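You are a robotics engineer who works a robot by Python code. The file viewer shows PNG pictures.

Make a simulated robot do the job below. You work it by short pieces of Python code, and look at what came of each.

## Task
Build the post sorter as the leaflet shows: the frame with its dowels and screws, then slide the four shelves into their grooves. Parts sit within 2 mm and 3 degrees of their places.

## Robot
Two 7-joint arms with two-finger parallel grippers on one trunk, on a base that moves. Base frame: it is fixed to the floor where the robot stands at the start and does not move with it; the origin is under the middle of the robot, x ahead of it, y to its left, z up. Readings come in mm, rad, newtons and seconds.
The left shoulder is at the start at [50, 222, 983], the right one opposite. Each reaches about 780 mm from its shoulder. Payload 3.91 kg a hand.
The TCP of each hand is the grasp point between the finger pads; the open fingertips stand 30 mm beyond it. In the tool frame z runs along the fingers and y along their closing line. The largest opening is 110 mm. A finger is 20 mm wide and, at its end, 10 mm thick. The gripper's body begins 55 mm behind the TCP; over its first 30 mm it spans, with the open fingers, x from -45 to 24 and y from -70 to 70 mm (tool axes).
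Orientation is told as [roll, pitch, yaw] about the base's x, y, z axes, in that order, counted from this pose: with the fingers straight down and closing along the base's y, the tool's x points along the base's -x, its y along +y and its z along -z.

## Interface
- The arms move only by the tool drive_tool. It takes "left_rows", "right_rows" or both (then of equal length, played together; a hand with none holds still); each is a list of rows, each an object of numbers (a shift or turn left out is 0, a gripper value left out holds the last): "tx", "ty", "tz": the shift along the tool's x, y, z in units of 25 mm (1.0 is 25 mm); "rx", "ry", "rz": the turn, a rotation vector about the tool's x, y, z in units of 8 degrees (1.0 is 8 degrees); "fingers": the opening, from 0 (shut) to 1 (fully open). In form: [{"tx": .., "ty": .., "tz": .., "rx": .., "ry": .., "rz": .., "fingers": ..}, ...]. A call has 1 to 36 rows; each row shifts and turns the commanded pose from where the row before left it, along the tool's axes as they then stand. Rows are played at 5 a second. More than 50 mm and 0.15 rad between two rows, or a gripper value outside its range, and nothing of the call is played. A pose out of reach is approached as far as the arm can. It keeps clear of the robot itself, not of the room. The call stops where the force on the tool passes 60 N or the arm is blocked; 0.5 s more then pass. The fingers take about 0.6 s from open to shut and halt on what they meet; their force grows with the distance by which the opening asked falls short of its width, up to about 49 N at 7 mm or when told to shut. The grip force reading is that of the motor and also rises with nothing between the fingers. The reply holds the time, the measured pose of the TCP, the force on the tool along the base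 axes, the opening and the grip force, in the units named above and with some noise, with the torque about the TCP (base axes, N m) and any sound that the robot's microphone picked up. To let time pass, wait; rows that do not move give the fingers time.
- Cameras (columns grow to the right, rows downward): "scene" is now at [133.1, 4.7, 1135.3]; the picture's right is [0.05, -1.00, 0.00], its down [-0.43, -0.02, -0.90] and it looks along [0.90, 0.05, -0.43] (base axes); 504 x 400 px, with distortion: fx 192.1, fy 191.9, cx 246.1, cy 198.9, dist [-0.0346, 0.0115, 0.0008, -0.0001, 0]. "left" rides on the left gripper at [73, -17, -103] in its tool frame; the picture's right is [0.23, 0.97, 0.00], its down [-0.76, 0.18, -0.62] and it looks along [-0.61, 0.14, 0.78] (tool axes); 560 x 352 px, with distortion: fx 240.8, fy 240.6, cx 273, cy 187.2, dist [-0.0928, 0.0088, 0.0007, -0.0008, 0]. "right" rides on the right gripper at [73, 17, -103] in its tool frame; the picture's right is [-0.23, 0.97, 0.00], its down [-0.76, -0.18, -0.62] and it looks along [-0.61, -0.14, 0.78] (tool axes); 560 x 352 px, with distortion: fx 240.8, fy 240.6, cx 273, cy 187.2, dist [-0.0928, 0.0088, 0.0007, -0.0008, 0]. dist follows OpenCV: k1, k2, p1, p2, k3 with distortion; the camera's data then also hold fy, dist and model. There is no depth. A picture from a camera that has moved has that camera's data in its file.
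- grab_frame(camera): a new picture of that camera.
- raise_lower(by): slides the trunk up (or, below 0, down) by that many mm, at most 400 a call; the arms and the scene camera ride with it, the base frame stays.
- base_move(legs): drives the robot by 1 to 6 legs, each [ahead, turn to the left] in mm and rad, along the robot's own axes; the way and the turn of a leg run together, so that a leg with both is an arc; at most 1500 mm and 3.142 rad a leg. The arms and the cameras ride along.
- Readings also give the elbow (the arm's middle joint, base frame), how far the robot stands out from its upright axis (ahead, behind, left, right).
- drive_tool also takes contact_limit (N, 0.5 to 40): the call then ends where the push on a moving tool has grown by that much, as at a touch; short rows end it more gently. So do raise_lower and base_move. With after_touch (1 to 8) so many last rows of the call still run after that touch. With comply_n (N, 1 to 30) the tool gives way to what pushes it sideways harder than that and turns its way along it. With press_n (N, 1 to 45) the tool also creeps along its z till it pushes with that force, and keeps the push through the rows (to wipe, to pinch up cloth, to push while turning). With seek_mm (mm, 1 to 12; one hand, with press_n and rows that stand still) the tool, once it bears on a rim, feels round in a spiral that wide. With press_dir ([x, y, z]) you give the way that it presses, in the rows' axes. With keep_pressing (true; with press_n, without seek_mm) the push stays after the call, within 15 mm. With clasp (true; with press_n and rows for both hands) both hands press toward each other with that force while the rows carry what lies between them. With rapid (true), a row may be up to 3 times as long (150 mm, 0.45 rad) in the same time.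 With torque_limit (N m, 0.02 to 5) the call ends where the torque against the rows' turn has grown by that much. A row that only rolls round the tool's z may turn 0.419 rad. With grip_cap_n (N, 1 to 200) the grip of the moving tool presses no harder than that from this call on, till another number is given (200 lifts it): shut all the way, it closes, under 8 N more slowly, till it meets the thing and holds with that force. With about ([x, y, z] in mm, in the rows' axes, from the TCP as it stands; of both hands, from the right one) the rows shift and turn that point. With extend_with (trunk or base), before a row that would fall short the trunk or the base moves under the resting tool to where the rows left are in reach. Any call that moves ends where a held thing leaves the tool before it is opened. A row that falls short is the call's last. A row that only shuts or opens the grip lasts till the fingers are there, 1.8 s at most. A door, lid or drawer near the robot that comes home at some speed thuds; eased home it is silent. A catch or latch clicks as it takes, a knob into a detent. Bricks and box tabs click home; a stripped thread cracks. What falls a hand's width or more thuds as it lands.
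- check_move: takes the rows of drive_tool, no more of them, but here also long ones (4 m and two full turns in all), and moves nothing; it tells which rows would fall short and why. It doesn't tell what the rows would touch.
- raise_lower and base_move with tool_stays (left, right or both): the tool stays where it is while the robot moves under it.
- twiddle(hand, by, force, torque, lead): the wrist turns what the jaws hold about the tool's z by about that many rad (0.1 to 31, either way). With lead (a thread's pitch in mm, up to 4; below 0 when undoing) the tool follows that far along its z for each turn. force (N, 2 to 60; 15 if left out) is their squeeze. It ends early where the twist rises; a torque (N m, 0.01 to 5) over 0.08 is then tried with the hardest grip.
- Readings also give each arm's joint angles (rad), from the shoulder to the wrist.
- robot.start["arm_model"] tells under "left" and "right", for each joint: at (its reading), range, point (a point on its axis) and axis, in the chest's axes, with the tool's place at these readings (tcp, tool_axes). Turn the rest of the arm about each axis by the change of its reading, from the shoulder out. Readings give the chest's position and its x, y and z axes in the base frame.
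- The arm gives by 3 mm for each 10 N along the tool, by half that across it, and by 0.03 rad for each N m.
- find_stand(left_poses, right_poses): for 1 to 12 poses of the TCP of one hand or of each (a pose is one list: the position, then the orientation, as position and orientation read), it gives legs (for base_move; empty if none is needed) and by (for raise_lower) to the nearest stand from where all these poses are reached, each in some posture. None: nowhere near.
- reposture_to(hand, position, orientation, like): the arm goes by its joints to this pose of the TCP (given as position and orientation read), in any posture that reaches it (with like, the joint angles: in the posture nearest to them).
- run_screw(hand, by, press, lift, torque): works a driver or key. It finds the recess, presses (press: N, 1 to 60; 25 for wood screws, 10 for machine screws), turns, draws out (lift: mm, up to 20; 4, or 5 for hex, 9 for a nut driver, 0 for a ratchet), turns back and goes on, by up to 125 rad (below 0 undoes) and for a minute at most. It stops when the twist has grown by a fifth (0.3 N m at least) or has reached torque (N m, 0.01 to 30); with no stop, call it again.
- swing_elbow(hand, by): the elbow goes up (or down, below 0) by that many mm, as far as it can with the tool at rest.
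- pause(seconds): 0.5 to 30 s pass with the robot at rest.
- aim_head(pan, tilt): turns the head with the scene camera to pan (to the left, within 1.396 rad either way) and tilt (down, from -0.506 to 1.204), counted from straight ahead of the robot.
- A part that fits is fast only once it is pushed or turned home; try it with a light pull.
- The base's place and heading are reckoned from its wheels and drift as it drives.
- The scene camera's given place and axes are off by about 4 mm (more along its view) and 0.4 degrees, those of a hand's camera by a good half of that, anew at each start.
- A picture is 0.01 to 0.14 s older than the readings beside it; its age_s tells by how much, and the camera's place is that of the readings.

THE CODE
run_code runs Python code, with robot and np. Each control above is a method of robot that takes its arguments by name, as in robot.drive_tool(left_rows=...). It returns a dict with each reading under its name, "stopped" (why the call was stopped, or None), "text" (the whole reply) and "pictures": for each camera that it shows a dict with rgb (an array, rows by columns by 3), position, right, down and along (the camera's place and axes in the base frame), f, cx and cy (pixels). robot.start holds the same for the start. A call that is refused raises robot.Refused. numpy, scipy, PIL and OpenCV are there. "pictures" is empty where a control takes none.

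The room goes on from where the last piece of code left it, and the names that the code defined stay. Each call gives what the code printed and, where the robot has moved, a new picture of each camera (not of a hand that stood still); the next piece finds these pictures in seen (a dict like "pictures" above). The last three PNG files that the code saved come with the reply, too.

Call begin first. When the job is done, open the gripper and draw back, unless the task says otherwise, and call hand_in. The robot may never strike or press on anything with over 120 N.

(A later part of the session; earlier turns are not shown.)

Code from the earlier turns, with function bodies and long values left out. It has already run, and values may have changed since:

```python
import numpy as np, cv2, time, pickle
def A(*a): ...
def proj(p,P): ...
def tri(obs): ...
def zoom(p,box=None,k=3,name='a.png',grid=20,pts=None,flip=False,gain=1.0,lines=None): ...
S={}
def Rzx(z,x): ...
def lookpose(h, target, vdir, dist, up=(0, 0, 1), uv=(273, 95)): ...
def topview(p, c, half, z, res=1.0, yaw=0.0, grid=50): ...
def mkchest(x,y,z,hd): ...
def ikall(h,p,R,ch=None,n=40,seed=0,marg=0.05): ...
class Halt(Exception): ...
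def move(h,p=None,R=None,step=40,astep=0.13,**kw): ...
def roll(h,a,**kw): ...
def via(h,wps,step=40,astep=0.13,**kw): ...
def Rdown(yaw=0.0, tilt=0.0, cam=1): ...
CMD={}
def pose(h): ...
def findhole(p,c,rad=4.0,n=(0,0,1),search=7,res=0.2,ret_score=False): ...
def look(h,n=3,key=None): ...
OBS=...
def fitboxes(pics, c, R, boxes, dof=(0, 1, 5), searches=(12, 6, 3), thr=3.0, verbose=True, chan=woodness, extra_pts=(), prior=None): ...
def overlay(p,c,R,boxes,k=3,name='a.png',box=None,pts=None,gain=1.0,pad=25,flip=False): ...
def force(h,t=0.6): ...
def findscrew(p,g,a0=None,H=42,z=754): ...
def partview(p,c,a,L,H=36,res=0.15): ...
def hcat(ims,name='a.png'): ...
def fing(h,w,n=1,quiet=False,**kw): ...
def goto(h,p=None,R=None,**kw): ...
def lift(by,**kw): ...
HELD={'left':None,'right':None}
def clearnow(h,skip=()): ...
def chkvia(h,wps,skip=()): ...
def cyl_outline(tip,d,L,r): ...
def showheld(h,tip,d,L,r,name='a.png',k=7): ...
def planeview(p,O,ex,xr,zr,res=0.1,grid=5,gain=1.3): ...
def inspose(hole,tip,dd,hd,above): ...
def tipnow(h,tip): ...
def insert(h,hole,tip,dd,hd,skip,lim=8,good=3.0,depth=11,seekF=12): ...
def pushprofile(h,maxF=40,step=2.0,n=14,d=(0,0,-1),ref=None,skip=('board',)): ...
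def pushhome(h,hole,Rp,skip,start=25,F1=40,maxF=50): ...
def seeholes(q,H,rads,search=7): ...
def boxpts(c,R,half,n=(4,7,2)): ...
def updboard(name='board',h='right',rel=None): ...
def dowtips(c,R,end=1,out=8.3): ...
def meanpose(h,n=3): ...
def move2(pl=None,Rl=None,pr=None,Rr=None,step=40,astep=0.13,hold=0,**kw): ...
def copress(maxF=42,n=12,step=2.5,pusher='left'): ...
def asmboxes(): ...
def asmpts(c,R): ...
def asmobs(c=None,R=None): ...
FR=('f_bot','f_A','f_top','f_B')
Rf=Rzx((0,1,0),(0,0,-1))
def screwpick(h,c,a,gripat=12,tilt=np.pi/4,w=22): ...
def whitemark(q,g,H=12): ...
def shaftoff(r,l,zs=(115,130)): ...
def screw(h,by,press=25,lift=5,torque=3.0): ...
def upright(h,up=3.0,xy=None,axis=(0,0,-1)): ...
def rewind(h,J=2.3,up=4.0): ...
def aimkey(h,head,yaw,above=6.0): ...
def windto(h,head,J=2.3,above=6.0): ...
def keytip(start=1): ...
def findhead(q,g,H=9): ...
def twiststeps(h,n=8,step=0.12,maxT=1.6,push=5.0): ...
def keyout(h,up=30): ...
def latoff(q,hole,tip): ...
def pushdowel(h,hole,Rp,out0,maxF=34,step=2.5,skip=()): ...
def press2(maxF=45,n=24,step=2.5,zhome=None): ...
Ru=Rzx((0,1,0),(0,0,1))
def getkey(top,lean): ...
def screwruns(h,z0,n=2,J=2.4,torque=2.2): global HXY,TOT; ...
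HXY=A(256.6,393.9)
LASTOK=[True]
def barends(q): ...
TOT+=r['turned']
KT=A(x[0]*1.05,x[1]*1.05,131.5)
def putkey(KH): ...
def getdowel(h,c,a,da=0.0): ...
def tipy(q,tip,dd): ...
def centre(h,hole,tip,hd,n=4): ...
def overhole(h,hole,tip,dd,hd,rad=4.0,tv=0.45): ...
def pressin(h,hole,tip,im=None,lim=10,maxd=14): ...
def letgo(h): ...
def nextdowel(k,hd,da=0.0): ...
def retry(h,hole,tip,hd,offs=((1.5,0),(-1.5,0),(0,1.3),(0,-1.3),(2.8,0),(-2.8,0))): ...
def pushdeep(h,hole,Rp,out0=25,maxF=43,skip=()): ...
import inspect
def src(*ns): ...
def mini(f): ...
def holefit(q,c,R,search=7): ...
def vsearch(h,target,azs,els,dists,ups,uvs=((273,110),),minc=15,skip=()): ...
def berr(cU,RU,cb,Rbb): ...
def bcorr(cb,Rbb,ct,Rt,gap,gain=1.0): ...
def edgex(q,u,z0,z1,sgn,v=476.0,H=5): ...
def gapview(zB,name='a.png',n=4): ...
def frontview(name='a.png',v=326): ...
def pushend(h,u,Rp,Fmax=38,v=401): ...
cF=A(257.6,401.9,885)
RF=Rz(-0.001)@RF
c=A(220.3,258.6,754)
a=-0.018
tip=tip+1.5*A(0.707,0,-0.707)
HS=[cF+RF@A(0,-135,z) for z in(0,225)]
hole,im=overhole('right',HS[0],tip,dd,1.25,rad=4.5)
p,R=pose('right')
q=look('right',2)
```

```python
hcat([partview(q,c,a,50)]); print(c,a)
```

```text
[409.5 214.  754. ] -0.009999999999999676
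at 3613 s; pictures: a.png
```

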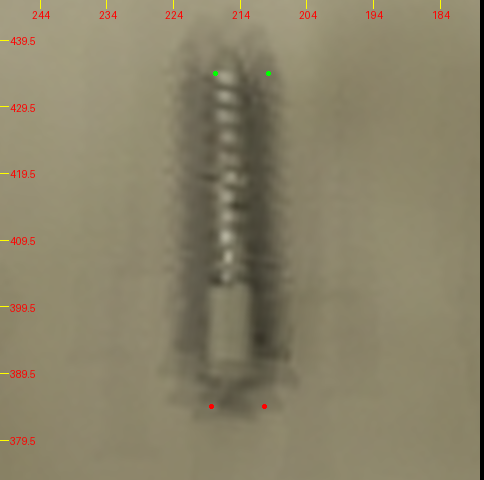

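```python
c=A(413.5,215.8,754); a=0.01
tip,dd=screwpick('right',c,a); tip=tip+1.5*A(0.707,0,-0.707); q=showheld('right',tip,dd,50,3.5,name='b.png',k=5); print(S['right_joint angles'])
if not 4<S['right_grip_width']<8: raise Halt('no screw')
HELD['right']=np.array([tip])
move('right',A(300,185,900),Rdown(0,0.5,1),quiet=True); move('left',A(230,620,1130),quiet=True); lift(110)
move('right',A(200,200,1110),Rdown(0.3,0.2,1),quiet=True); print(S['right_joint angles'])
goto('right',A(120,270,1125),Rdown(1.45,0.35,-1),quiet=True); print(S['right_joint angles'])
pI,RI=inspose(HS[1],tip,dd,1.5,22); chkvia('right',[(pI,RI)])
```

```text
touch [384.4 213.8 777.9] F [-0.4 -0.8  0.1] T [-0.009 -0.011  0.02 ]
R p [384.2 214.1 778.1] o [-0.005  0.785 -3.138] F [-0.2 -0.3  1. ] T [ 0.003 -0.03  -0.02 ] w 5.1 g 49.0 
tip in tool [20.8  0.  56. ] dir [0.684 0.    0.729]
[1.611, 0.384, -2.136, 1.545, -2.475, 0.881, 1.709]
chest [-204.7  318.9 1211.6]
[2.138, 0.658, -1.937, 2.009, -1.326, 1.278, 0.962]
[2.335, 0.609, -2.037, 2.183, -0.993, 0.916, 3.009]
4 (('held:f_B', 22.0, 3), ('f_B', 190.7, 3)) every row is in reach
at 3630 s; pictures: scene, right, left, b.png
```

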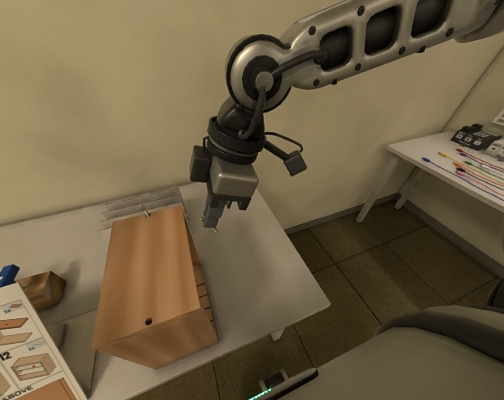

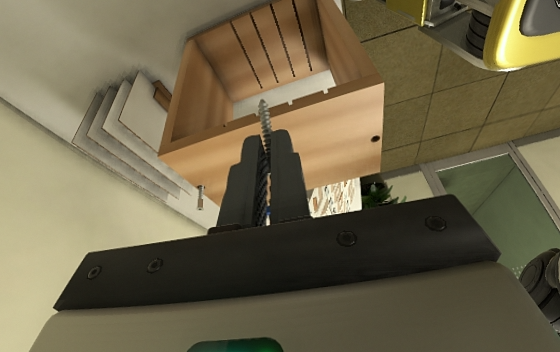

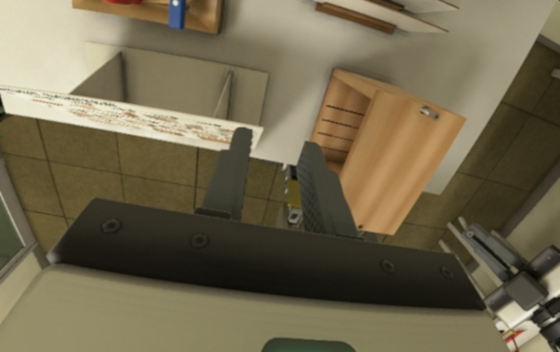

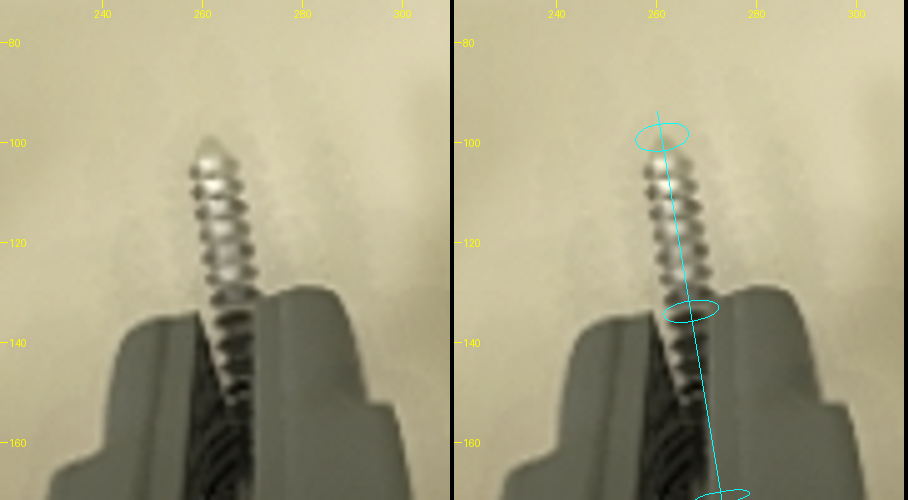

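```python
hole,im=overhole('right',HS[1]+A(-0.3,-1.2,0),tip,dd,1.5,rad=4.8); im.save('a.png'); print(hole,tipnow('right',tip),S['right_joint angles'])
q=look('right',3); print(findhole(q,hole,5.0,search=4))
```

```text
hole seen [  32.9  401.1 1020. ] [2.656, -0.028, -2.107, 2.208, -0.541, 0.297, 3.03]
  lateral 0.9 along -0.7 (np.float64(1.2), np.float64(0.8))
  lateral 0.1 along 0.0 (np.float64(0.3), np.float64(1.9))
[  32.666  401.142 1020.   ] [  32.146  401.623 1023.772] [2.534, 0.115, -2.285, 2.452, -0.34, -0.187, 2.576]
[  32.527  401.332 1020.   ]
at 3636 s; pictures: scene, right, a.png
```

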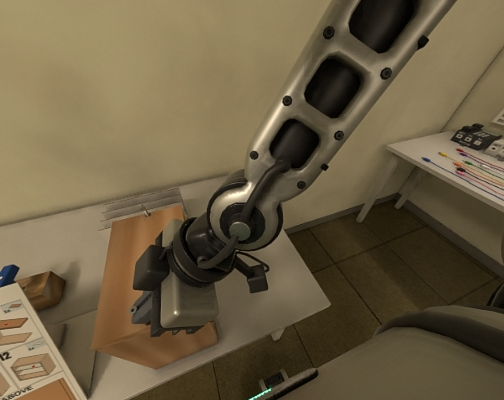

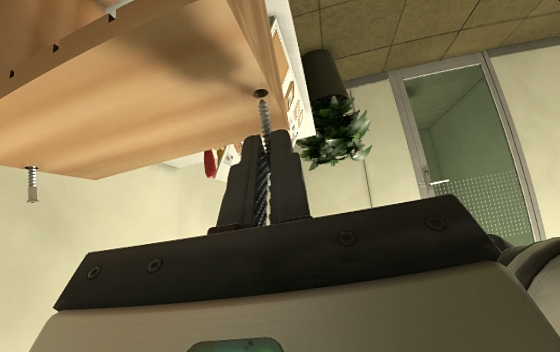

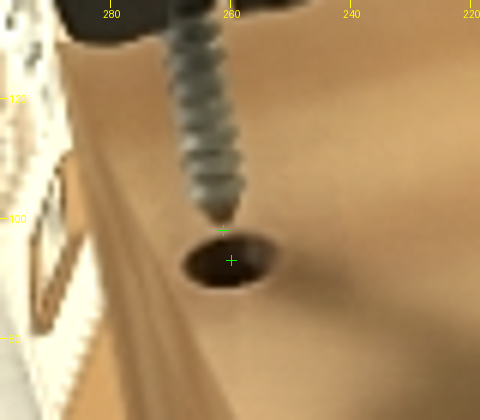

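```python
dep=pressin('right',hole,tip,lim=6,maxd=25); print(S['right_joint angles'])
```

```text
touch [  30.4  378.3 1069.1] F [-0.1  0.3 -0.7] T [-0.019 -0.012 -0.01 ]
tip [  32.   400.  1014.2] depth 5.8 F [-0.3  1.  -0.4]
[2.508, 0.096, -2.3, 2.452, -0.342, -0.216, 2.559]
at 3639 s; pictures: scene, right, a.png
```

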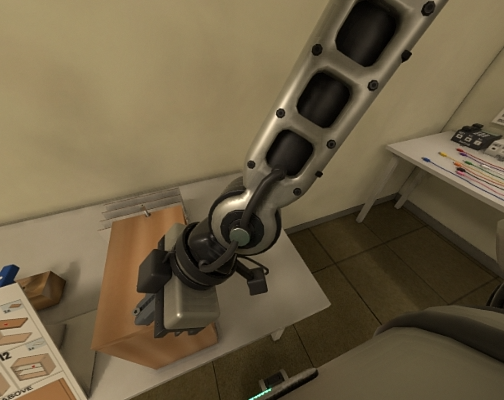

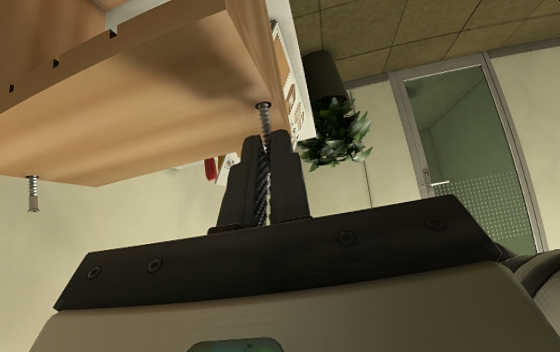

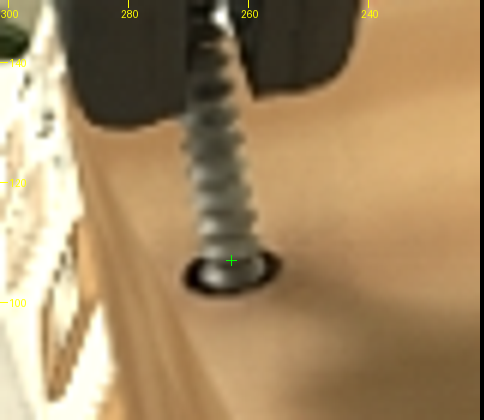

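```python
p,R=pose('right'); move('right',p+A(0,1.2,0.5),quiet=True,skip=FR); print(tipnow('right',tip).round(1),force('right'))
dep=pressin('right',hole,tip,lim=7,maxd=16); print(S['right_joint angles'])
```

```text
[  32.6  401.2 1016.7] (array([ 0.2, -1.7, -0.6]), array([-0.069, -0.017, -0.02 ]))
touch [  31.9  378.8 1068.4] F [-0.2  0.1 -0.4] T [-0.001  0.01   0.03 ]
tip [  33.1  400.4 1013.3] depth 6.7 F [ 0.5 -2.5  0. ]
[2.51, 0.087, -2.3, 2.452, -0.332, -0.223, 2.552]
at 3643 s; pictures: scene, a.png
```

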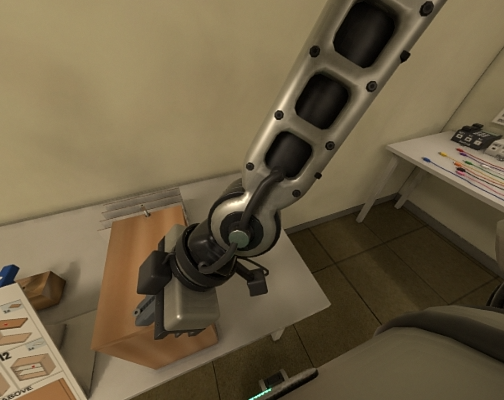

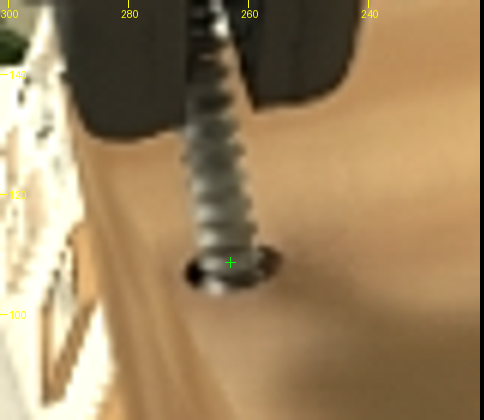

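```python
p,R=pose('right'); move('right',p+A(0.5,-1.3,0),quiet=True,skip=FR); print(tipnow('right',tip).round(1),force('right',1.0))
dep=pressin('right',hole,tip,lim=7,maxd=14); print(S['right_joint angles'])
```

```text
[  33.2  399.  1014.5] (array([-0.2,  0.3, -0.8]), array([0.009, 0.011, 0.   ]))
touch [  30.9  377.7 1056.9] F [ 0.1 -0.5  0.5] T [-0.009 -0.011  0.   ]
tip [  32.3  399.4 1001.9] depth 18.1 F [0.1 0.  0.5]
[2.468, 0.068, -2.325, 2.454, -0.337, -0.267, 2.524]
at 3648 s; pictures: scene, right, a.png
```

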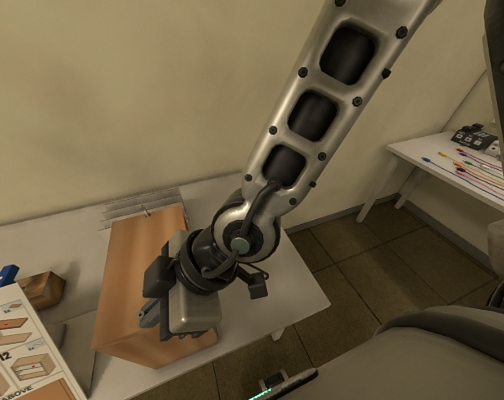

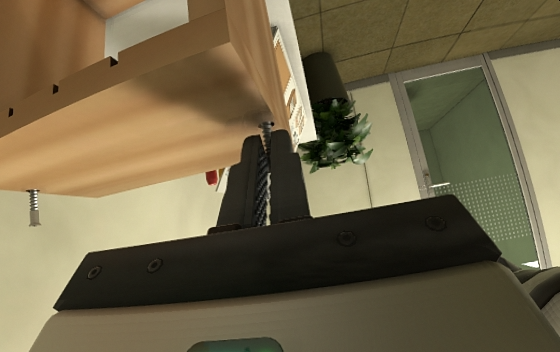

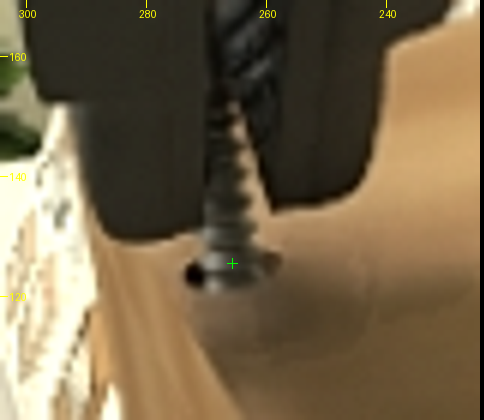

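```python
HELD['right']=None; letgo('right'); OBS['s1']=(HS[1]+A(0,0,16),np.eye(3),A(5,5,16))
move('right',A(120,250,1125),Rdown(1.45,0.5,-1),quiet=True); print(S['right_joint angles'])
mini(whitemark); mini(keytip)
move('left',A(300,700,1080),Rdown(0,0,1),quiet=True,fingers=40); move('left',A(308,780,960),quiet=True); print(S['left_joint angles'])
q=look('left',3); top=whitemark(q,A(310,790,885.4)); print(top); topview(q,A(310,790,0),60,885.4,res=0.25,grid=10).save('a.png'); qk1=q
```

```text
[2.697, 0.534, -2.508, 2.264, -0.469, 0.552, 2.445]
whitemark : rectify q, g (1, 0, 0) (0, 1, 0) H H H H 0.1 () astype|self float () =im, im (Ellipsis, 0) =w, w w max|self () np median|self w () + 2 / > =m np nonzero|self m () =yy, xx g A xx mean|self () 0.1 * H - yy mean|self () 0.1 * H - 0 () +
keytip : S 'left_joint angles' 6 =j roll 'left' j 2.5 - True ('quiet',) () ; =Ms =ims range 4 () =k k roll 'left' np pi 2 / True ('quiet',) () ; look 'right' 2 () =r look 'left' 1 () =l shaftoff r, l () =o, e Ms append|self o, e 0 e 1 () ; l 'P' l 'R' A 0 0 140 () @ + =O unit O, r 'position' - A 1 1 0 () * () =vd, ims append|self planeview r, O np cross|self vd (0, 0, 1) () (-15, 15) (0, 50) 0.12 ('res',) () () ; ; np array|self Ms () =Ms np linalg lstsq|self np c_ Ms None None 1 None np ones|self len Ms () () Ms None None 0 None ('rcond',) () =x, res ; =_ print Ms round|self 2 () x, res () ; hcat ims () ; x
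[1.733, 0.955, -2.114, 1.058, -1.278, 1.267, 0.04]
[309.735 791.84  885.4  ]
at 3656 s; pictures: scene, right, left, a.png
```

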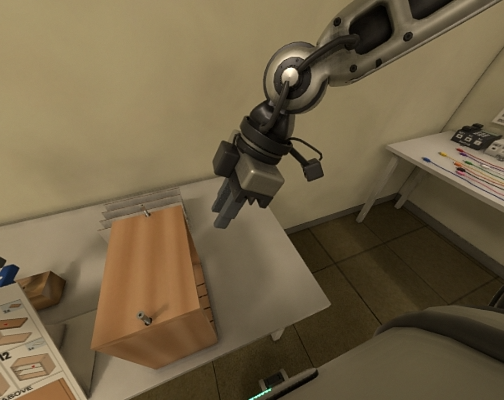

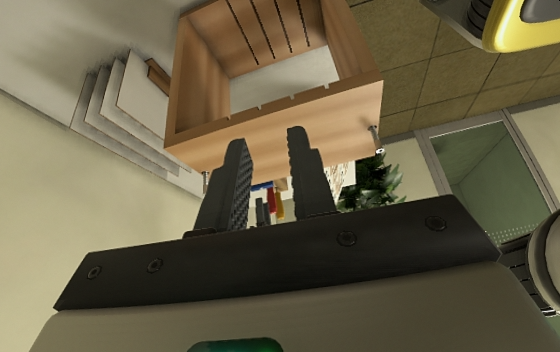

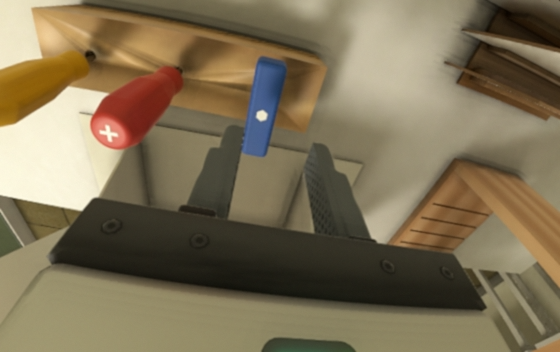

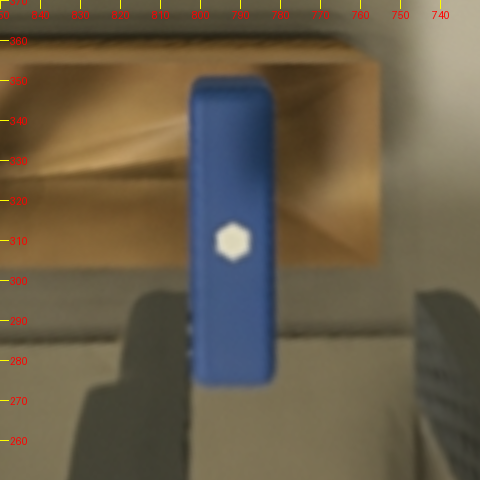

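```python
r=getkey(top,0.0); print(S['left_joint angles']); q=look('left',2); print(barends(q), KT)
move('left',A(303,600,1000),Rdown(0,0,1),quiet=True); move('left',A(303,600,962),quiet=True)
cl=lookpose('right',A(303,600,845),(0.1,1,-0.1),260,up=(0,0,-1)); print(cl[0])
```

```text
tight: hand ('red', 14.0, 3) arm ('leaf', 75.9, 3)
  tight: hand ('red', 11.2, 1) arm ('leaf', 65.1, 2)
mark in tool [-0.4 -0.1  1. ]
L p [310.8 792.2 885.4] o [ 0.002 -0.002 -3.139] F [-0.1  0.2  0.1] T [-0.005 -0.051 -0.01 ] w 21.0 g 47.1 
  tight: hand ('red', 11.3, 0) arm ('leaf', 68.9, 0)
L p [309.3 790.7 972.3] o [ 0.002 -0.002 -3.139] F [ 0.1  0.4 -0.9] T [ 0.019  0.012 -0.01 ] w 21.0 g 46.9 
[1.751, 0.956, -2.124, 1.026, -1.26, 1.286, 0.005]
(93.92, array([-1.13,  0.37])) [ -3.047  -0.399 131.5  ]
[288.904 458.193 818.583]
at 3670 s; pictures: scene, left
```

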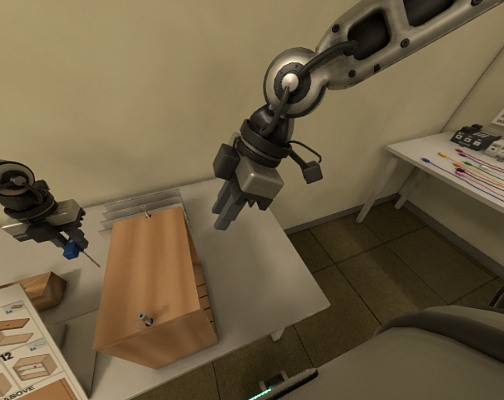

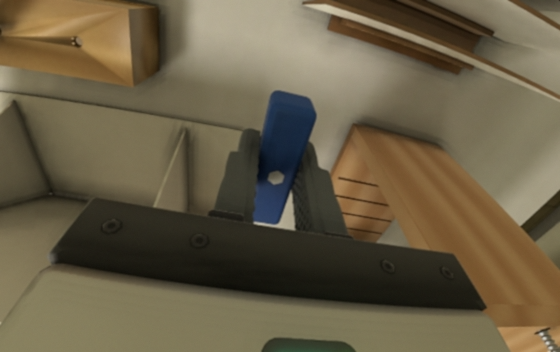

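```python
mini(shaftoff)
gp=A(257.6,326.9+18,930)
for R_ in(Ru,Rf):
  for cz in(1100,1210):
    for u,z in((257.6,930),(32.6,930)):
        s=ikall('right',A(u,345,z),R_,mkchest(-205,319,cz,0),n=10); print(R_[2,0],cz,u,[(round(m,2),q_.round(1).tolist(),e.round(0).tolist()) for m,q_,e in s[:2]])
```

```text
shaftoff : l 'P' l 'R' A 0 0 133 () @ + =O unit O, r 'position' - A 1 1 0 () * () =vd np cross|self vd (0, 0, 1) () =ex gray rectify r, l 'P' ex, l 'R' None None 2 (-9, 9.01) zs 0.1 () () mean|self 0 () =im np clip|self im, im max|self () min im None 15 mean|self () im -15 None mean|self () () + 2 / - 0 None () =w w np linspace|self -9 9 len w () () * sum|self () w sum|self () / l 'R' T ex @
1.0 1100 257.6 [(0.96, [1.2, 0.6, -1.6, 1.5, 0.0, 0.7, -2.0], [81.0, -60.0, 1008.0]), (0.89, [0.7, 0.5, -0.9, 1.5, -0.8, 0.8, -1.4], [36.0, -28.0, 908.0])]
1.0 1100 32.6 [(0.15, [0.2, 0.7, -0.8, 2.4, -1.4, 0.5, -1.1], [-105.0, -93.0, 875.0]), (0.15, [0.8, 0.9, -1.6, 2.4, 0.0, 0.1, -2.4], [-9.0, -128.0, 970.0])]
1.0 1210 257.6 [(0.87, [0.9, 0.5, -1.5, 1.2, -0.1, 0.8, -2.1], [66.0, -24.0, 1051.0]), (0.79, [0.6, 0.4, -1.0, 1.2, -0.7, 0.9, -1.8], [22.0, -1.0, 991.0])]
1.0 1210 32.6 [(0.48, [0.1, 0.7, -1.0, 2.0, -1.0, 0.6, -1.7], [-125.0, -83.0, 974.0]), (0.48, [0.4, 0.8, -1.4, 2.0, -0.4, 0.4, -2.2], [-60.0, -106.0, 1013.0])]
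-1.0 1100 257.6 [(0.74, [0.6, 0.4, -0.7, 1.5, 2.1, -0.9, -1.3], [24.0, -9.0, 886.0]), (0.4, [1.6, 0.5, -2.2, 1.5, -2.4, -0.8, -2.5], [112.0, -36.0, 1091.0])]
-1.0 1100 32.6 [(0.15, [0.2, 0.8, -0.9, 2.4, -1.4, 0.5, 2.1], [-98.0, -98.0, 881.0]), (0.15, [0.1, 0.7, -0.7, 2.4, 1.7, -0.6, -1.0], [-122.0, -79.0, 861.0])]
-1.0 1210 257.6 [(0.63, [0.5, 0.2, -0.6, 1.2, 2.0, -1.1, -1.6], [-6.0, 41.0, 958.0]), (0.37, [1.3, 0.4, -2.1, 1.2, -2.5, -0.9, -2.5], [110.0, -5.0, 1120.0])]
-1.0 1210 32.6 [(0.48, [-0.3, 0.3, -0.5, 2.0, 1.7, -1.0, -1.5], [-215.0, 7.0, 932.0]), (0.48, [-0.1, 0.6, -0.7, 2.0, -1.2, 0.7, 1.5], [-161.0, -57.0, 955.0])]
at 3670 s; pictures: none, as the robot has not moved
```

```python
Rg=Rzx((0,np.cos(0.2),-np.sin(0.2)),(0,0,1)); gp=A(257.6,326.9+14,828)
goto('right',A(200,200,1050),Rzx((0.1,0.7,-0.7),(0,0.7,0.7)),quiet=True,fingers=50); print(S['right_joint angles'])
chkvia('right',[(A(257,240,900),Rg),(gp-Rg[:,2]*60,Rg),(gp,Rg)],skip=('f_bot',))
```

```text
[1.689, 1.072, -1.812, 2.047, -1.101, 0.747, -0.805]
9 (('table', 43.8, 8), ('table', 77.8, 8)) every row is in reach
at 3673 s; pictures: scene, right
```

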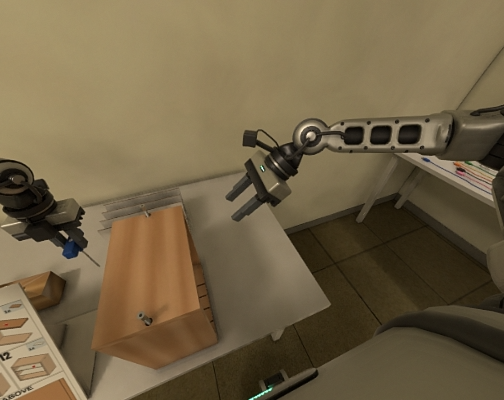

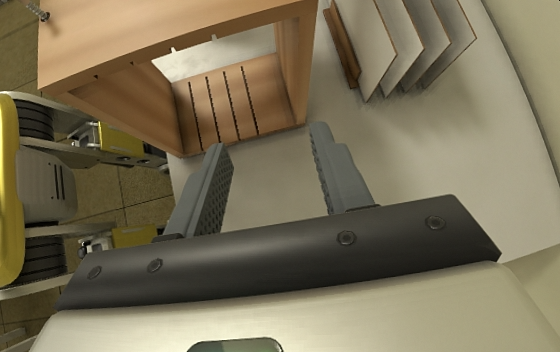

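```python
via('right',[(A(257,240,900),Rg),(gp-Rg[:,2]*60,Rg)],quiet=True); print(S['right_joint angles'])
q=look('right',3); c1,R1=fitboxes([q],cF,RF,asmboxes(),dof=(0,1,5),searches=(5,3)); overlay(q,c1,R1,asmboxes(),k=2,box=(0,0,560,352),pts=np.array([tipnow('left',A(0,0,131.5))]))
```

```text
[0.808, 0.48, -1.388, 1.002, -0.393, 0.967, -2.051]
fit [258.3 400.7 885. ] rot [-1.571 -0.     1.57 ] n 57 med 0.23 sd [0.08 0.21 0.07]
at 3676 s; pictures: scene, right, a.png
```

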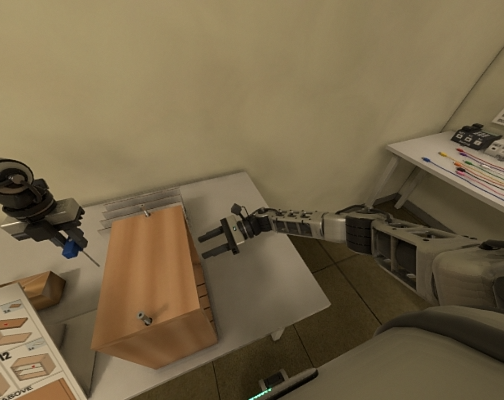

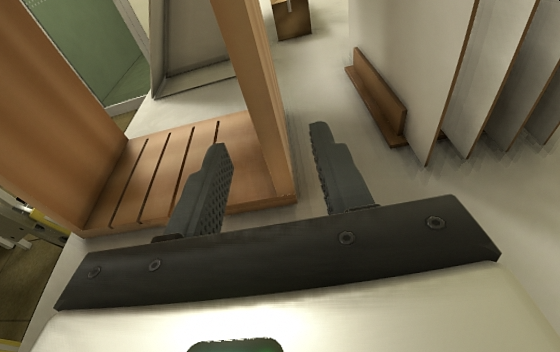

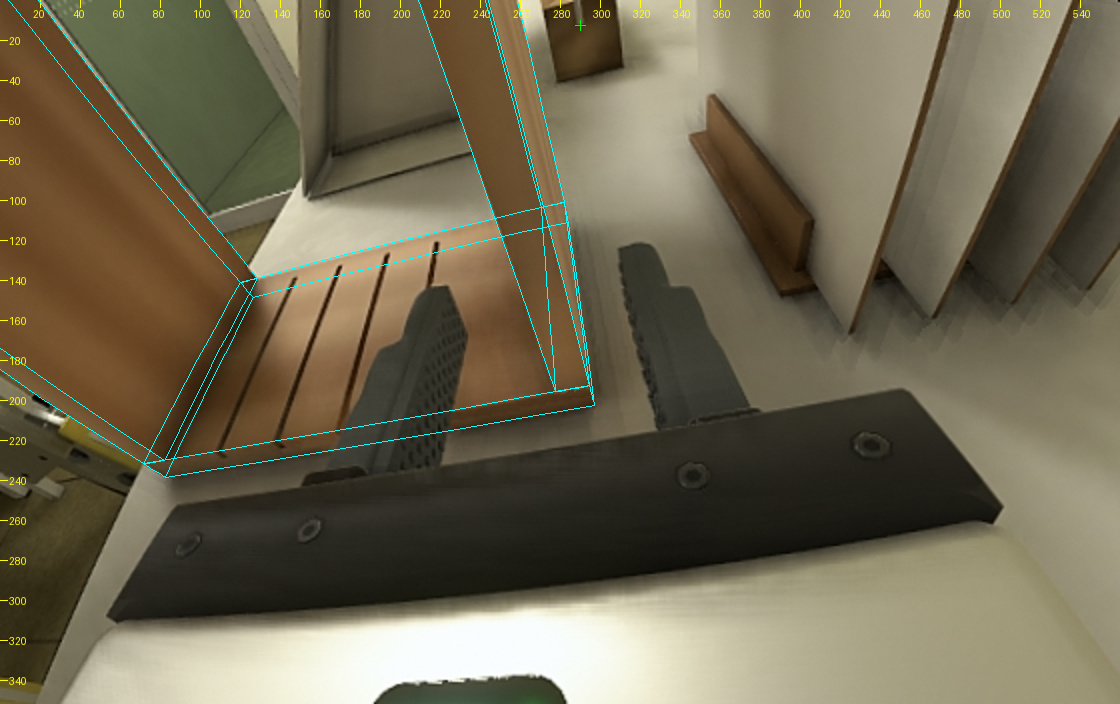

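```python
Rg=Rzx((0,np.cos(0.06),-np.sin(0.06)),(0,0,1)); gp=A(258.0,326+14,832)
via('right',[(gp-Rg[:,2]*55,Rg),(gp,Rg)],step=12,skip=('f_bot',),quiet=True); clearnow('right',skip=('f_bot',))
fing('right',24,2,quiet=True); fing('right',0,3,grip_cap_n=12); fing('right',0,3,grip_cap_n=200)
move('left',A(300,575,962),quiet=True); clearnow('left')
q=look('right',2); zoom(q,(240,0,360,90),k=6,pts=proj(q,np.array([tipnow('left',A(0,0,z)) for z in(131.5,110)])))
```

```text
right hand ('table', 39.8) arm ('table', 55.8) elbow [  45.   37. 1004.] [0.756, 0.26, -1.312, 0.757, -0.346, 1.068, -2.154]
R p [259.7 339.7 831.7] o [-0.016  1.507 -1.582] F [-3.3  1.1  0. ] T [ 0.123 -0.028  0.08 ] w 15.0 g 13.1 
R p [259.6 339.6 831.7] o [-0.002  1.508 -1.57 ] F [-1.5  1.2 -0.6] T [0.   0.   0.34] w 14.9 g 43.5 
left hand ('f_B', 42.3) arm ('f_B', 131.7) elbow [  77.  725. 1256.] [1.81, 0.737, -2.133, 1.489, -1.346, 1.197, 0.668]
at 3682 s; pictures: scene, right, left, a.png
```

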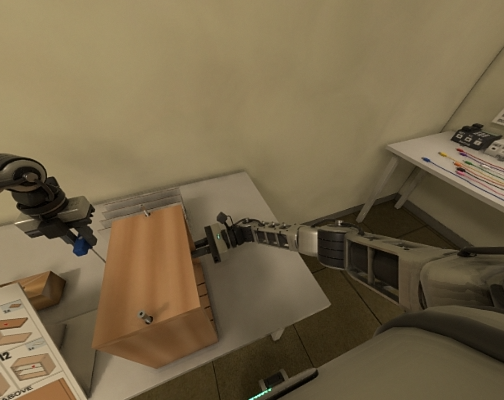

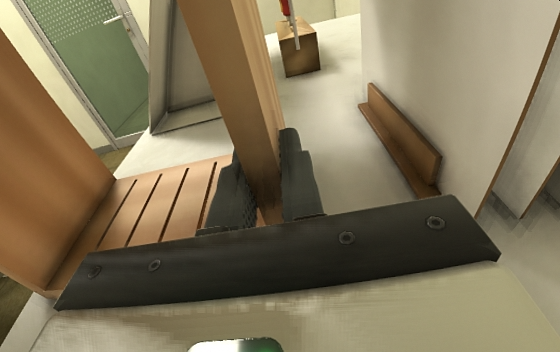

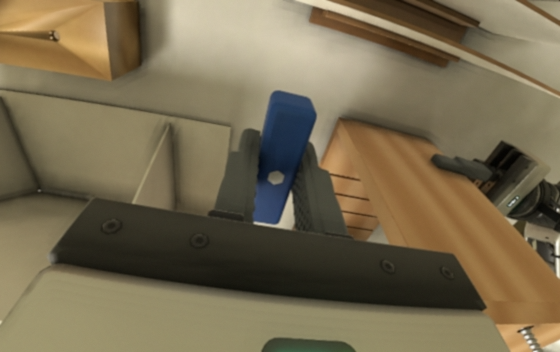

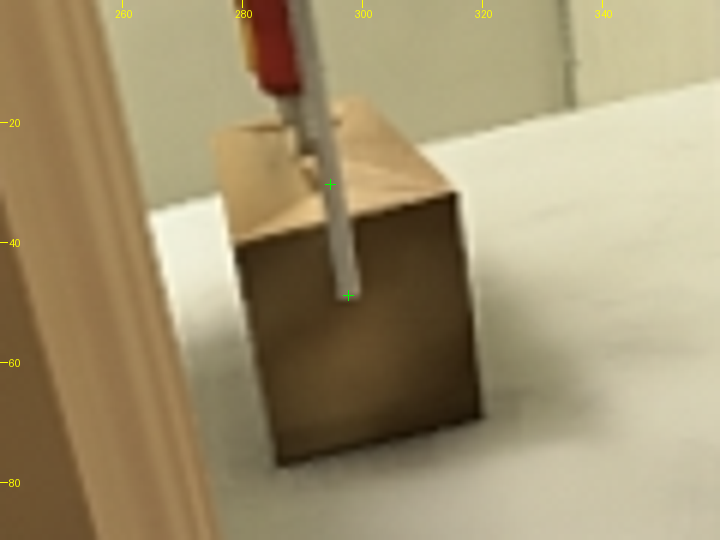

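```python
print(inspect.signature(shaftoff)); move('left',A(301,585,957),quiet=True)
x=keytip(); KT=A(x[0],x[1],131.5); print(KT,barends(look('left',2)))
```

```text
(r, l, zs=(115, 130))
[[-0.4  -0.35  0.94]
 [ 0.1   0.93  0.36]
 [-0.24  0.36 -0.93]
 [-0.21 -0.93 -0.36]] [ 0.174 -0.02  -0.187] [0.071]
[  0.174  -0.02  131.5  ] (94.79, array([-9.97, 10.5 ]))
at 3693 s; pictures: scene, left, a.png
```

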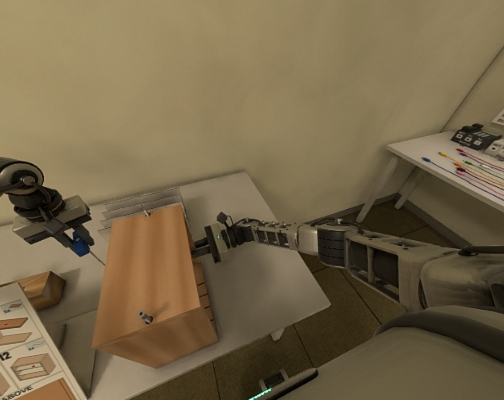

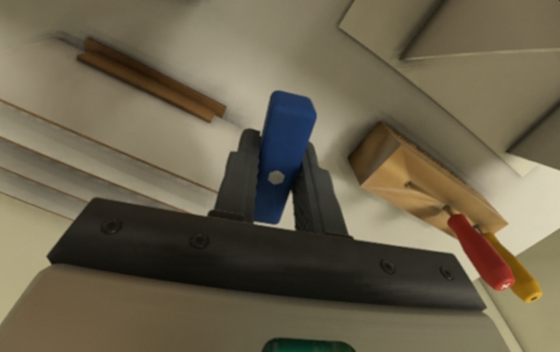

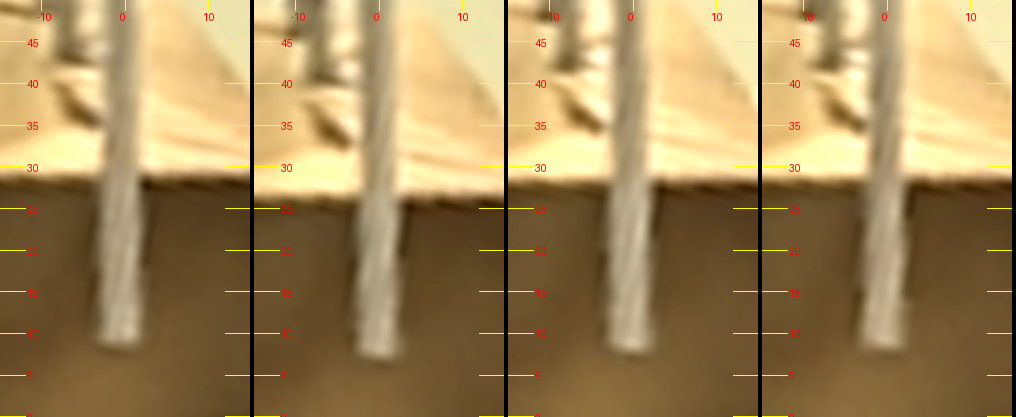

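```python
for u in(257.5,32.6):
  for cz in(1211,1250):
    s=ikall('left',A(u,401,1190),Rdown(0,0,1),mkchest(-205,319,cz,0),n=10); print(u,cz,[(round(m,2),q_.round(1).tolist()) for m,q_,e in s[:2]])
j=S['left_joint angles'][6]; print(j); roll('left',j-0.7,quiet=True)
move('left',A(290,560,1200),Rdown(0,0,1),quiet=True); print(S['left_joint angles'])
def headviews(g,name='a.png'):
    obs=[];ims=[];X=[]
    for dy in(42,-42):
        move('left',A(g[0]-15,g[1]+dy,g[2]+148),Rdown(0,0,1),quiet=True); q=look('left',3); x=findhead(q,g); X.append(x); obs.append((q,proj(q,x)))
        ims.append(topview(q,x,12,g[2],res=0.06,grid=5))
    T,e=tri(obs); print('tri',T.round(1),e,S['left_joint angles']); hcat(ims,name); return T
T0=headviews(A(258,401.5,1052))
```

```text
257.5 1211 []
257.5 1250 []
32.6 1211 []
32.6 1250 []
-2.197
[2.162, 0.689, -1.904, 1.356, -1.14, 1.721, 0.63]
head [ 259.3  404.  1052. ] score 25.6
head [ 259.4  404.3 1052. ] score 30.9
tri [ 259.6  404.2 1053. ] [[0.0, -0.0], [-0.0, 0.1]] [2.175, 0.29, -1.834, 1.414, -0.993, 1.595, 1.061]
at 3701 s; pictures: scene, left, a.png
```

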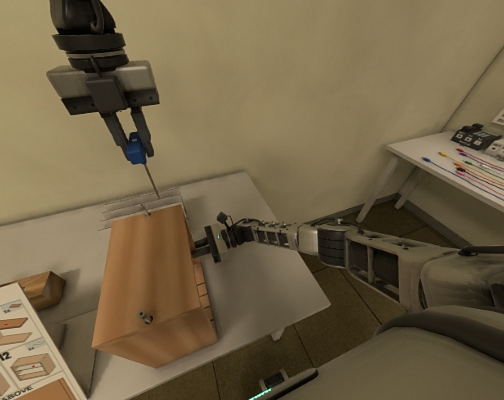

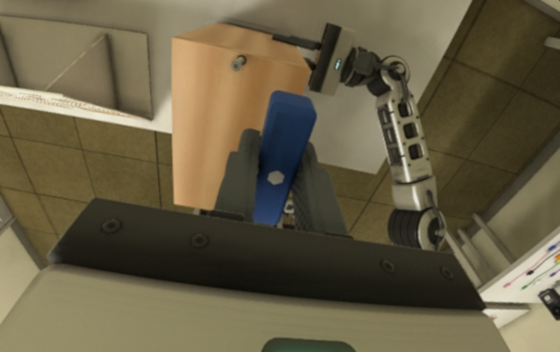

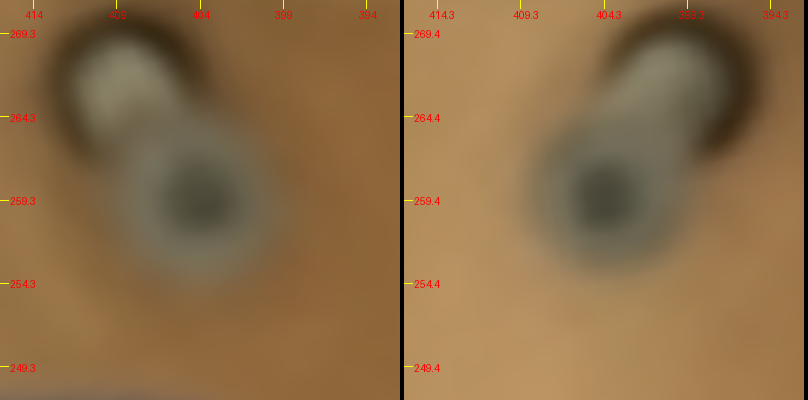

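```python
def screwruns(h,z0,n=2,J=2.4,torque=2.2,zf=1019.8,by=125):
    global TOT,HXY
    for i in range(n):
        P,Rm=meanpose(h,2); CMD[h]=[P,Rm,2]; t=P+Rm@KT
        if LASTOK[0]: HXY=0.5*HXY+0.5*t[:2]
        hz=z0-TOT*3/6.283
        windto(h,A(HXY[0],HXY[1],max(hz,zf)),J=J,above=5.5)
        r=screw(h,by,torque=torque); TOT+=r['turned']; print('total',round(TOT,1),'head should be',round(z0-TOT*3/6.283,1))
        LASTOK[0]=not r['stopped']
        if r['stopped'] or r['turned']<3: return r
    return r
OBS.pop('s0'); TOT=0.; HXY=A(259.3,403.8); LASTOK=[False]; Z0=1052.3
move('left',A(HXY[0],HXY[1],1052.3+15)-Rdown(0,0,1)@KT,Rdown(0,0,1),quiet=True)
r=screwruns('left',Z0,1)
```

```text
aim: tip [ 260.1  404.7 1056.9] head [ 259.3  403.8 1052.3] J7 2.33
stopped: None
  >> turned: 12.95
L p [ 257.6  402.8 1178.5] o [ 0.002 -0.003 -0.286] F [-0.2 -0.1  0. ] T [ 0.001 -0.01  -0.02 ] w 21.0 g 47.1 
R p [259.6 339.2 832. ] o [ 0.004  1.509 -1.569] F [-1.1 -2.   0.3] T [ 0.418 -0.058  0.24 ] w 14.9 g 43.6 
tip [ 257.9  403.  1047. ] J [1.85, 0.414, -1.442, 1.461, -1.339, 1.833, -2.327]
total 12.9 head should be 1046.1
at 3761 s; pictures: scene, left
```

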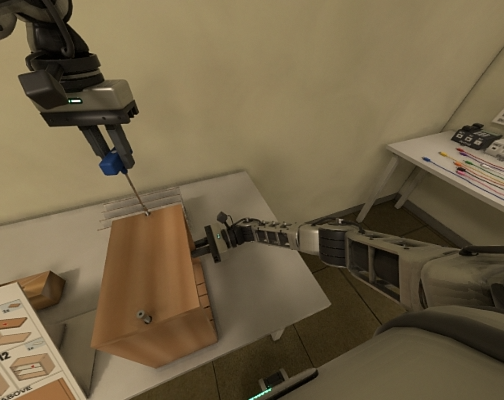

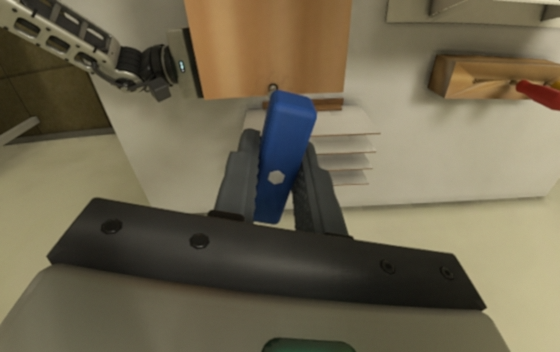

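```python
r=screwruns('left',Z0,2); print(barends(look('left',2)))
```

```text
aim: tip [ 258.4  403.6 1052.4] head [ 258.6  403.1 1046.1] J7 2.229
stopped: None
  >> turned: 3.491
L p [ 259.6  401.6 1177.2] o [ 0.003  0.001 -0.367] F [ 0.7 -0.4 -0.1] T [0.018 0.022 0.01 ] w 21.0 g 47.0 
R p [259.5 339.1 832. ] o [ 0.006  1.507 -1.566] F [-0.8 -0.8 -0.2] T [-0.106  0.05  -0.06 ] w 14.9 g 43.8 
tip [ 259.4  402.1 1045.7] J [1.812, 0.405, -1.395, 1.459, -1.375, 1.864, -2.4]
total 16.4 head should be 1044.4
aim: tip [ 258.2  402.2 1049.6] head [ 259.2  402.4 1044.4] J7 2.222
stopped: None
  >> turned: 11.868
L p [ 256.2  401.5 1171.3] o [ 0.003 -0.002 -0.245] F [-0.8 -0.6 -1.4] T [-0.009 -0.011 -0.01 ] w 21.0 g 47.1 
R p [259.7 339.5 832. ] o [ 0.005  1.507 -1.565] F [-2.3  1.6  1.3] T [ 0.001 -0.01  -0.02 ] w 14.9 g 43.9 
tip [ 256.4  401.8 1039.8] J [1.84, 0.419, -1.454, 1.477, -1.346, 1.815, -2.278]
total 28.3 head should be 1038.8
(93.56, array([-1.55,  1.33]))
at 3887 s; pictures: scene, left
```

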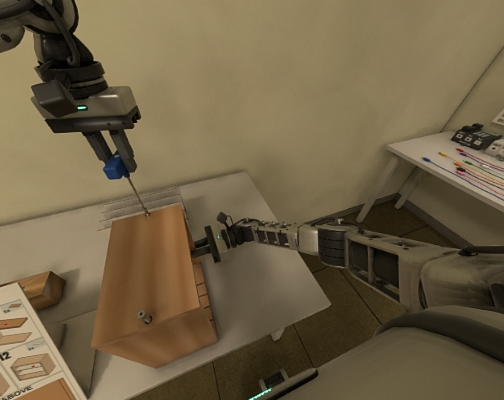

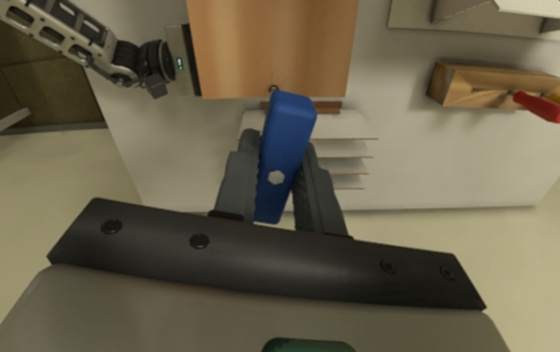

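```python
r=screwruns('left',Z0,2); print(barends(look('left',2)))
```

```text
aim: tip [ 258.1  402.8 1044.1] head [ 258.   402.  1038.8] J7 2.239
stopped: None
  >> turned: 12.008
L p [ 259.1  402.  1166.5] o [ 0.001 -0.005 -0.288] F [-0.4  0.7 -0.4] T [-0.035  0.047  0.01 ] w 21.0 g 46.7 
R p [259.8 339.5 832.2] o [ 0.007  1.509 -1.564] F [-3.3 -0.4  0.3] T [-0.053  0.025 -0.04 ] w 14.9 g 43.4 
tip [ 259.6  402.  1035. ] J [1.827, 0.426, -1.452, 1.487, -1.356, 1.808, -2.32]
total 40.3 head should be 1033.0
aim: tip [ 259.4  401.  1037.7] head [ 258.9  401.9 1033. ] J7 2.241
stopped: None
  >> turned: 13.02
L p [ 257.7  402.6 1159.4] o [ 0.007 -0.002 -0.366] F [ 0.6 -0.  -0.7] T [ 0.002 -0.02  -0.01 ] w 21.0 g 47.4 
R p [260.  340.7 831. ] o [ 0.007  1.509 -1.567] F [-2.5  1.1  1.3] T [-0.055  0.045 -0.15 ] w 14.9 g 43.0 
tip [ 258.1  403.4 1027.9] J [1.796, 0.426, -1.436, 1.497, -1.382, 1.812, -2.393]
total 53.3 head should be 1026.8
(93.4, array([-1.41,  1.24]))
at 4013 s; pictures: scene, left
```

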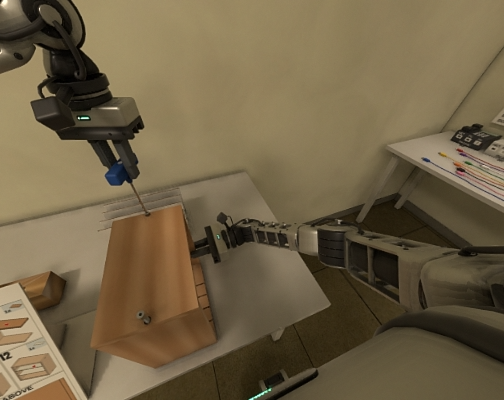

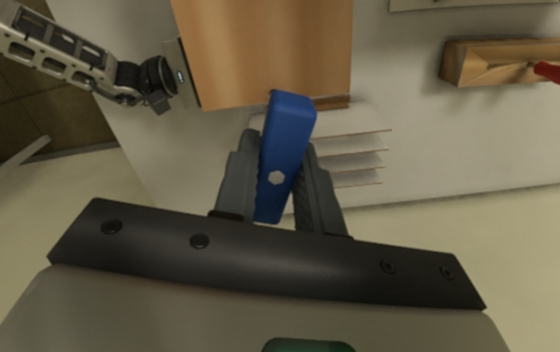

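```python
r=screwruns('left',Z0,1); print(barends(look('left',2)))
```

```text
aim: tip [ 259.5  402.9 1031. ] head [ 258.6  402.4 1026.8] J7 2.265
stopped: None
  >> turned: 8.657
L p [ 259.6  402.7 1155.2] o [-0.002 -0.003 -0.269] F [ 0.5 -0.6  0.2] T [-0.001  0.01  -0.04 ] w 21.5 g 47.2 
R p [260.3 340.8 830.7] o [ 0.008  1.51  -1.572] F [-1.7  0.2 -0.1] T [-0.054  0.035 -0.31 ] w 14.9 g 43.6 
tip [ 259.7  402.4 1023.7] J [1.799, 0.431, -1.45, 1.499, -1.375, 1.796, -2.3]
total 62.0 head should be 1022.7
(93.73, array([-1.52,  1.04]))
at 4079 s; pictures: scene, left
```

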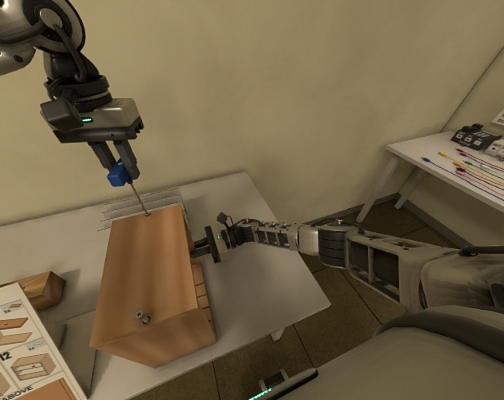

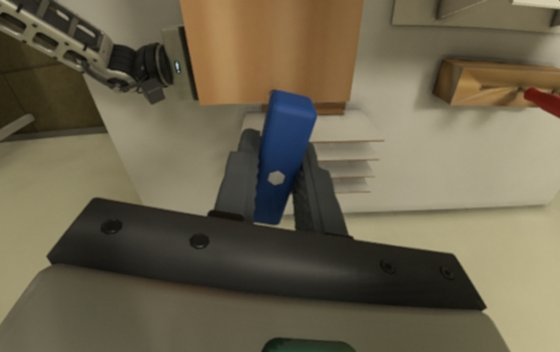

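```python
r=screwruns('left',Z0,1,torque=1.8); print(barends(look('left',2)))
```

```text
aim: tip [ 259.7  402.9 1028.8] head [ 259.3  402.4 1022.7] J7 2.29
stopped: the grip bears no more twist
  >> turned: 4.328 | stopped: the grip bears no more twist
L p [ 257.5  402.3 1146. ] o [-0.001 -0.027 -0.309] F [-1.   0.6  1.6] T [0.041 0.095 0.03 ] w 21.5 g 47.2 STOP: the grip bears no more twist
R p [259.8 339.6 831.7] o [ 0.004  1.507 -1.572] F [-0.8  0.9 -0.9] T [-0.005  0.05  -0.16 ] w 14.9 g 43.2 STOP: the grip bears no more twist
tip [ 260.7  401.1 1014.5] J [1.784, 0.449, -1.452, 1.545, -1.4, 1.766, -2.32]
total 66.3 head should be 1020.6
(93.82, array([-1.57,  1.19]))
at 4110 s; pictures: scene, left
```

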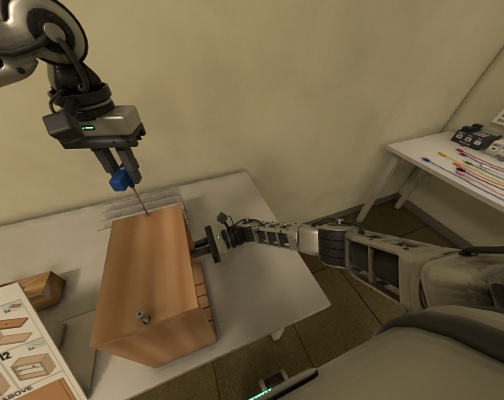

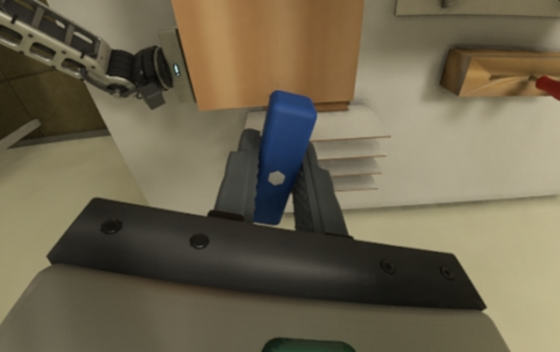

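```python
twiststeps('left',4,0.13,maxT=1.62,push=6)
```

```text
0 twist -1.05 F [-1.1  0.2 10.9] J7 -2.416 w 21.4 | other T [ 0.051 -0.005 -0.45 ]
1 twist -0.98 F [-1.3 -1.4 11.7] J7 -2.546 w 21.4 | other T [ 0.465 -0.023 -0.31 ]
2 twist -1.15 F [-2.  -0.7 12.8] J7 -2.669 w 21.4 | other T [ 0.072 -0.013 -0.45 ]
3 twist -1.04 F [-2.4 -0.1 13.5] J7 -2.806 w 21.5 | other T [ 0.512  0.002 -0.3  ]
at 4114 s; pictures: scene, left
```

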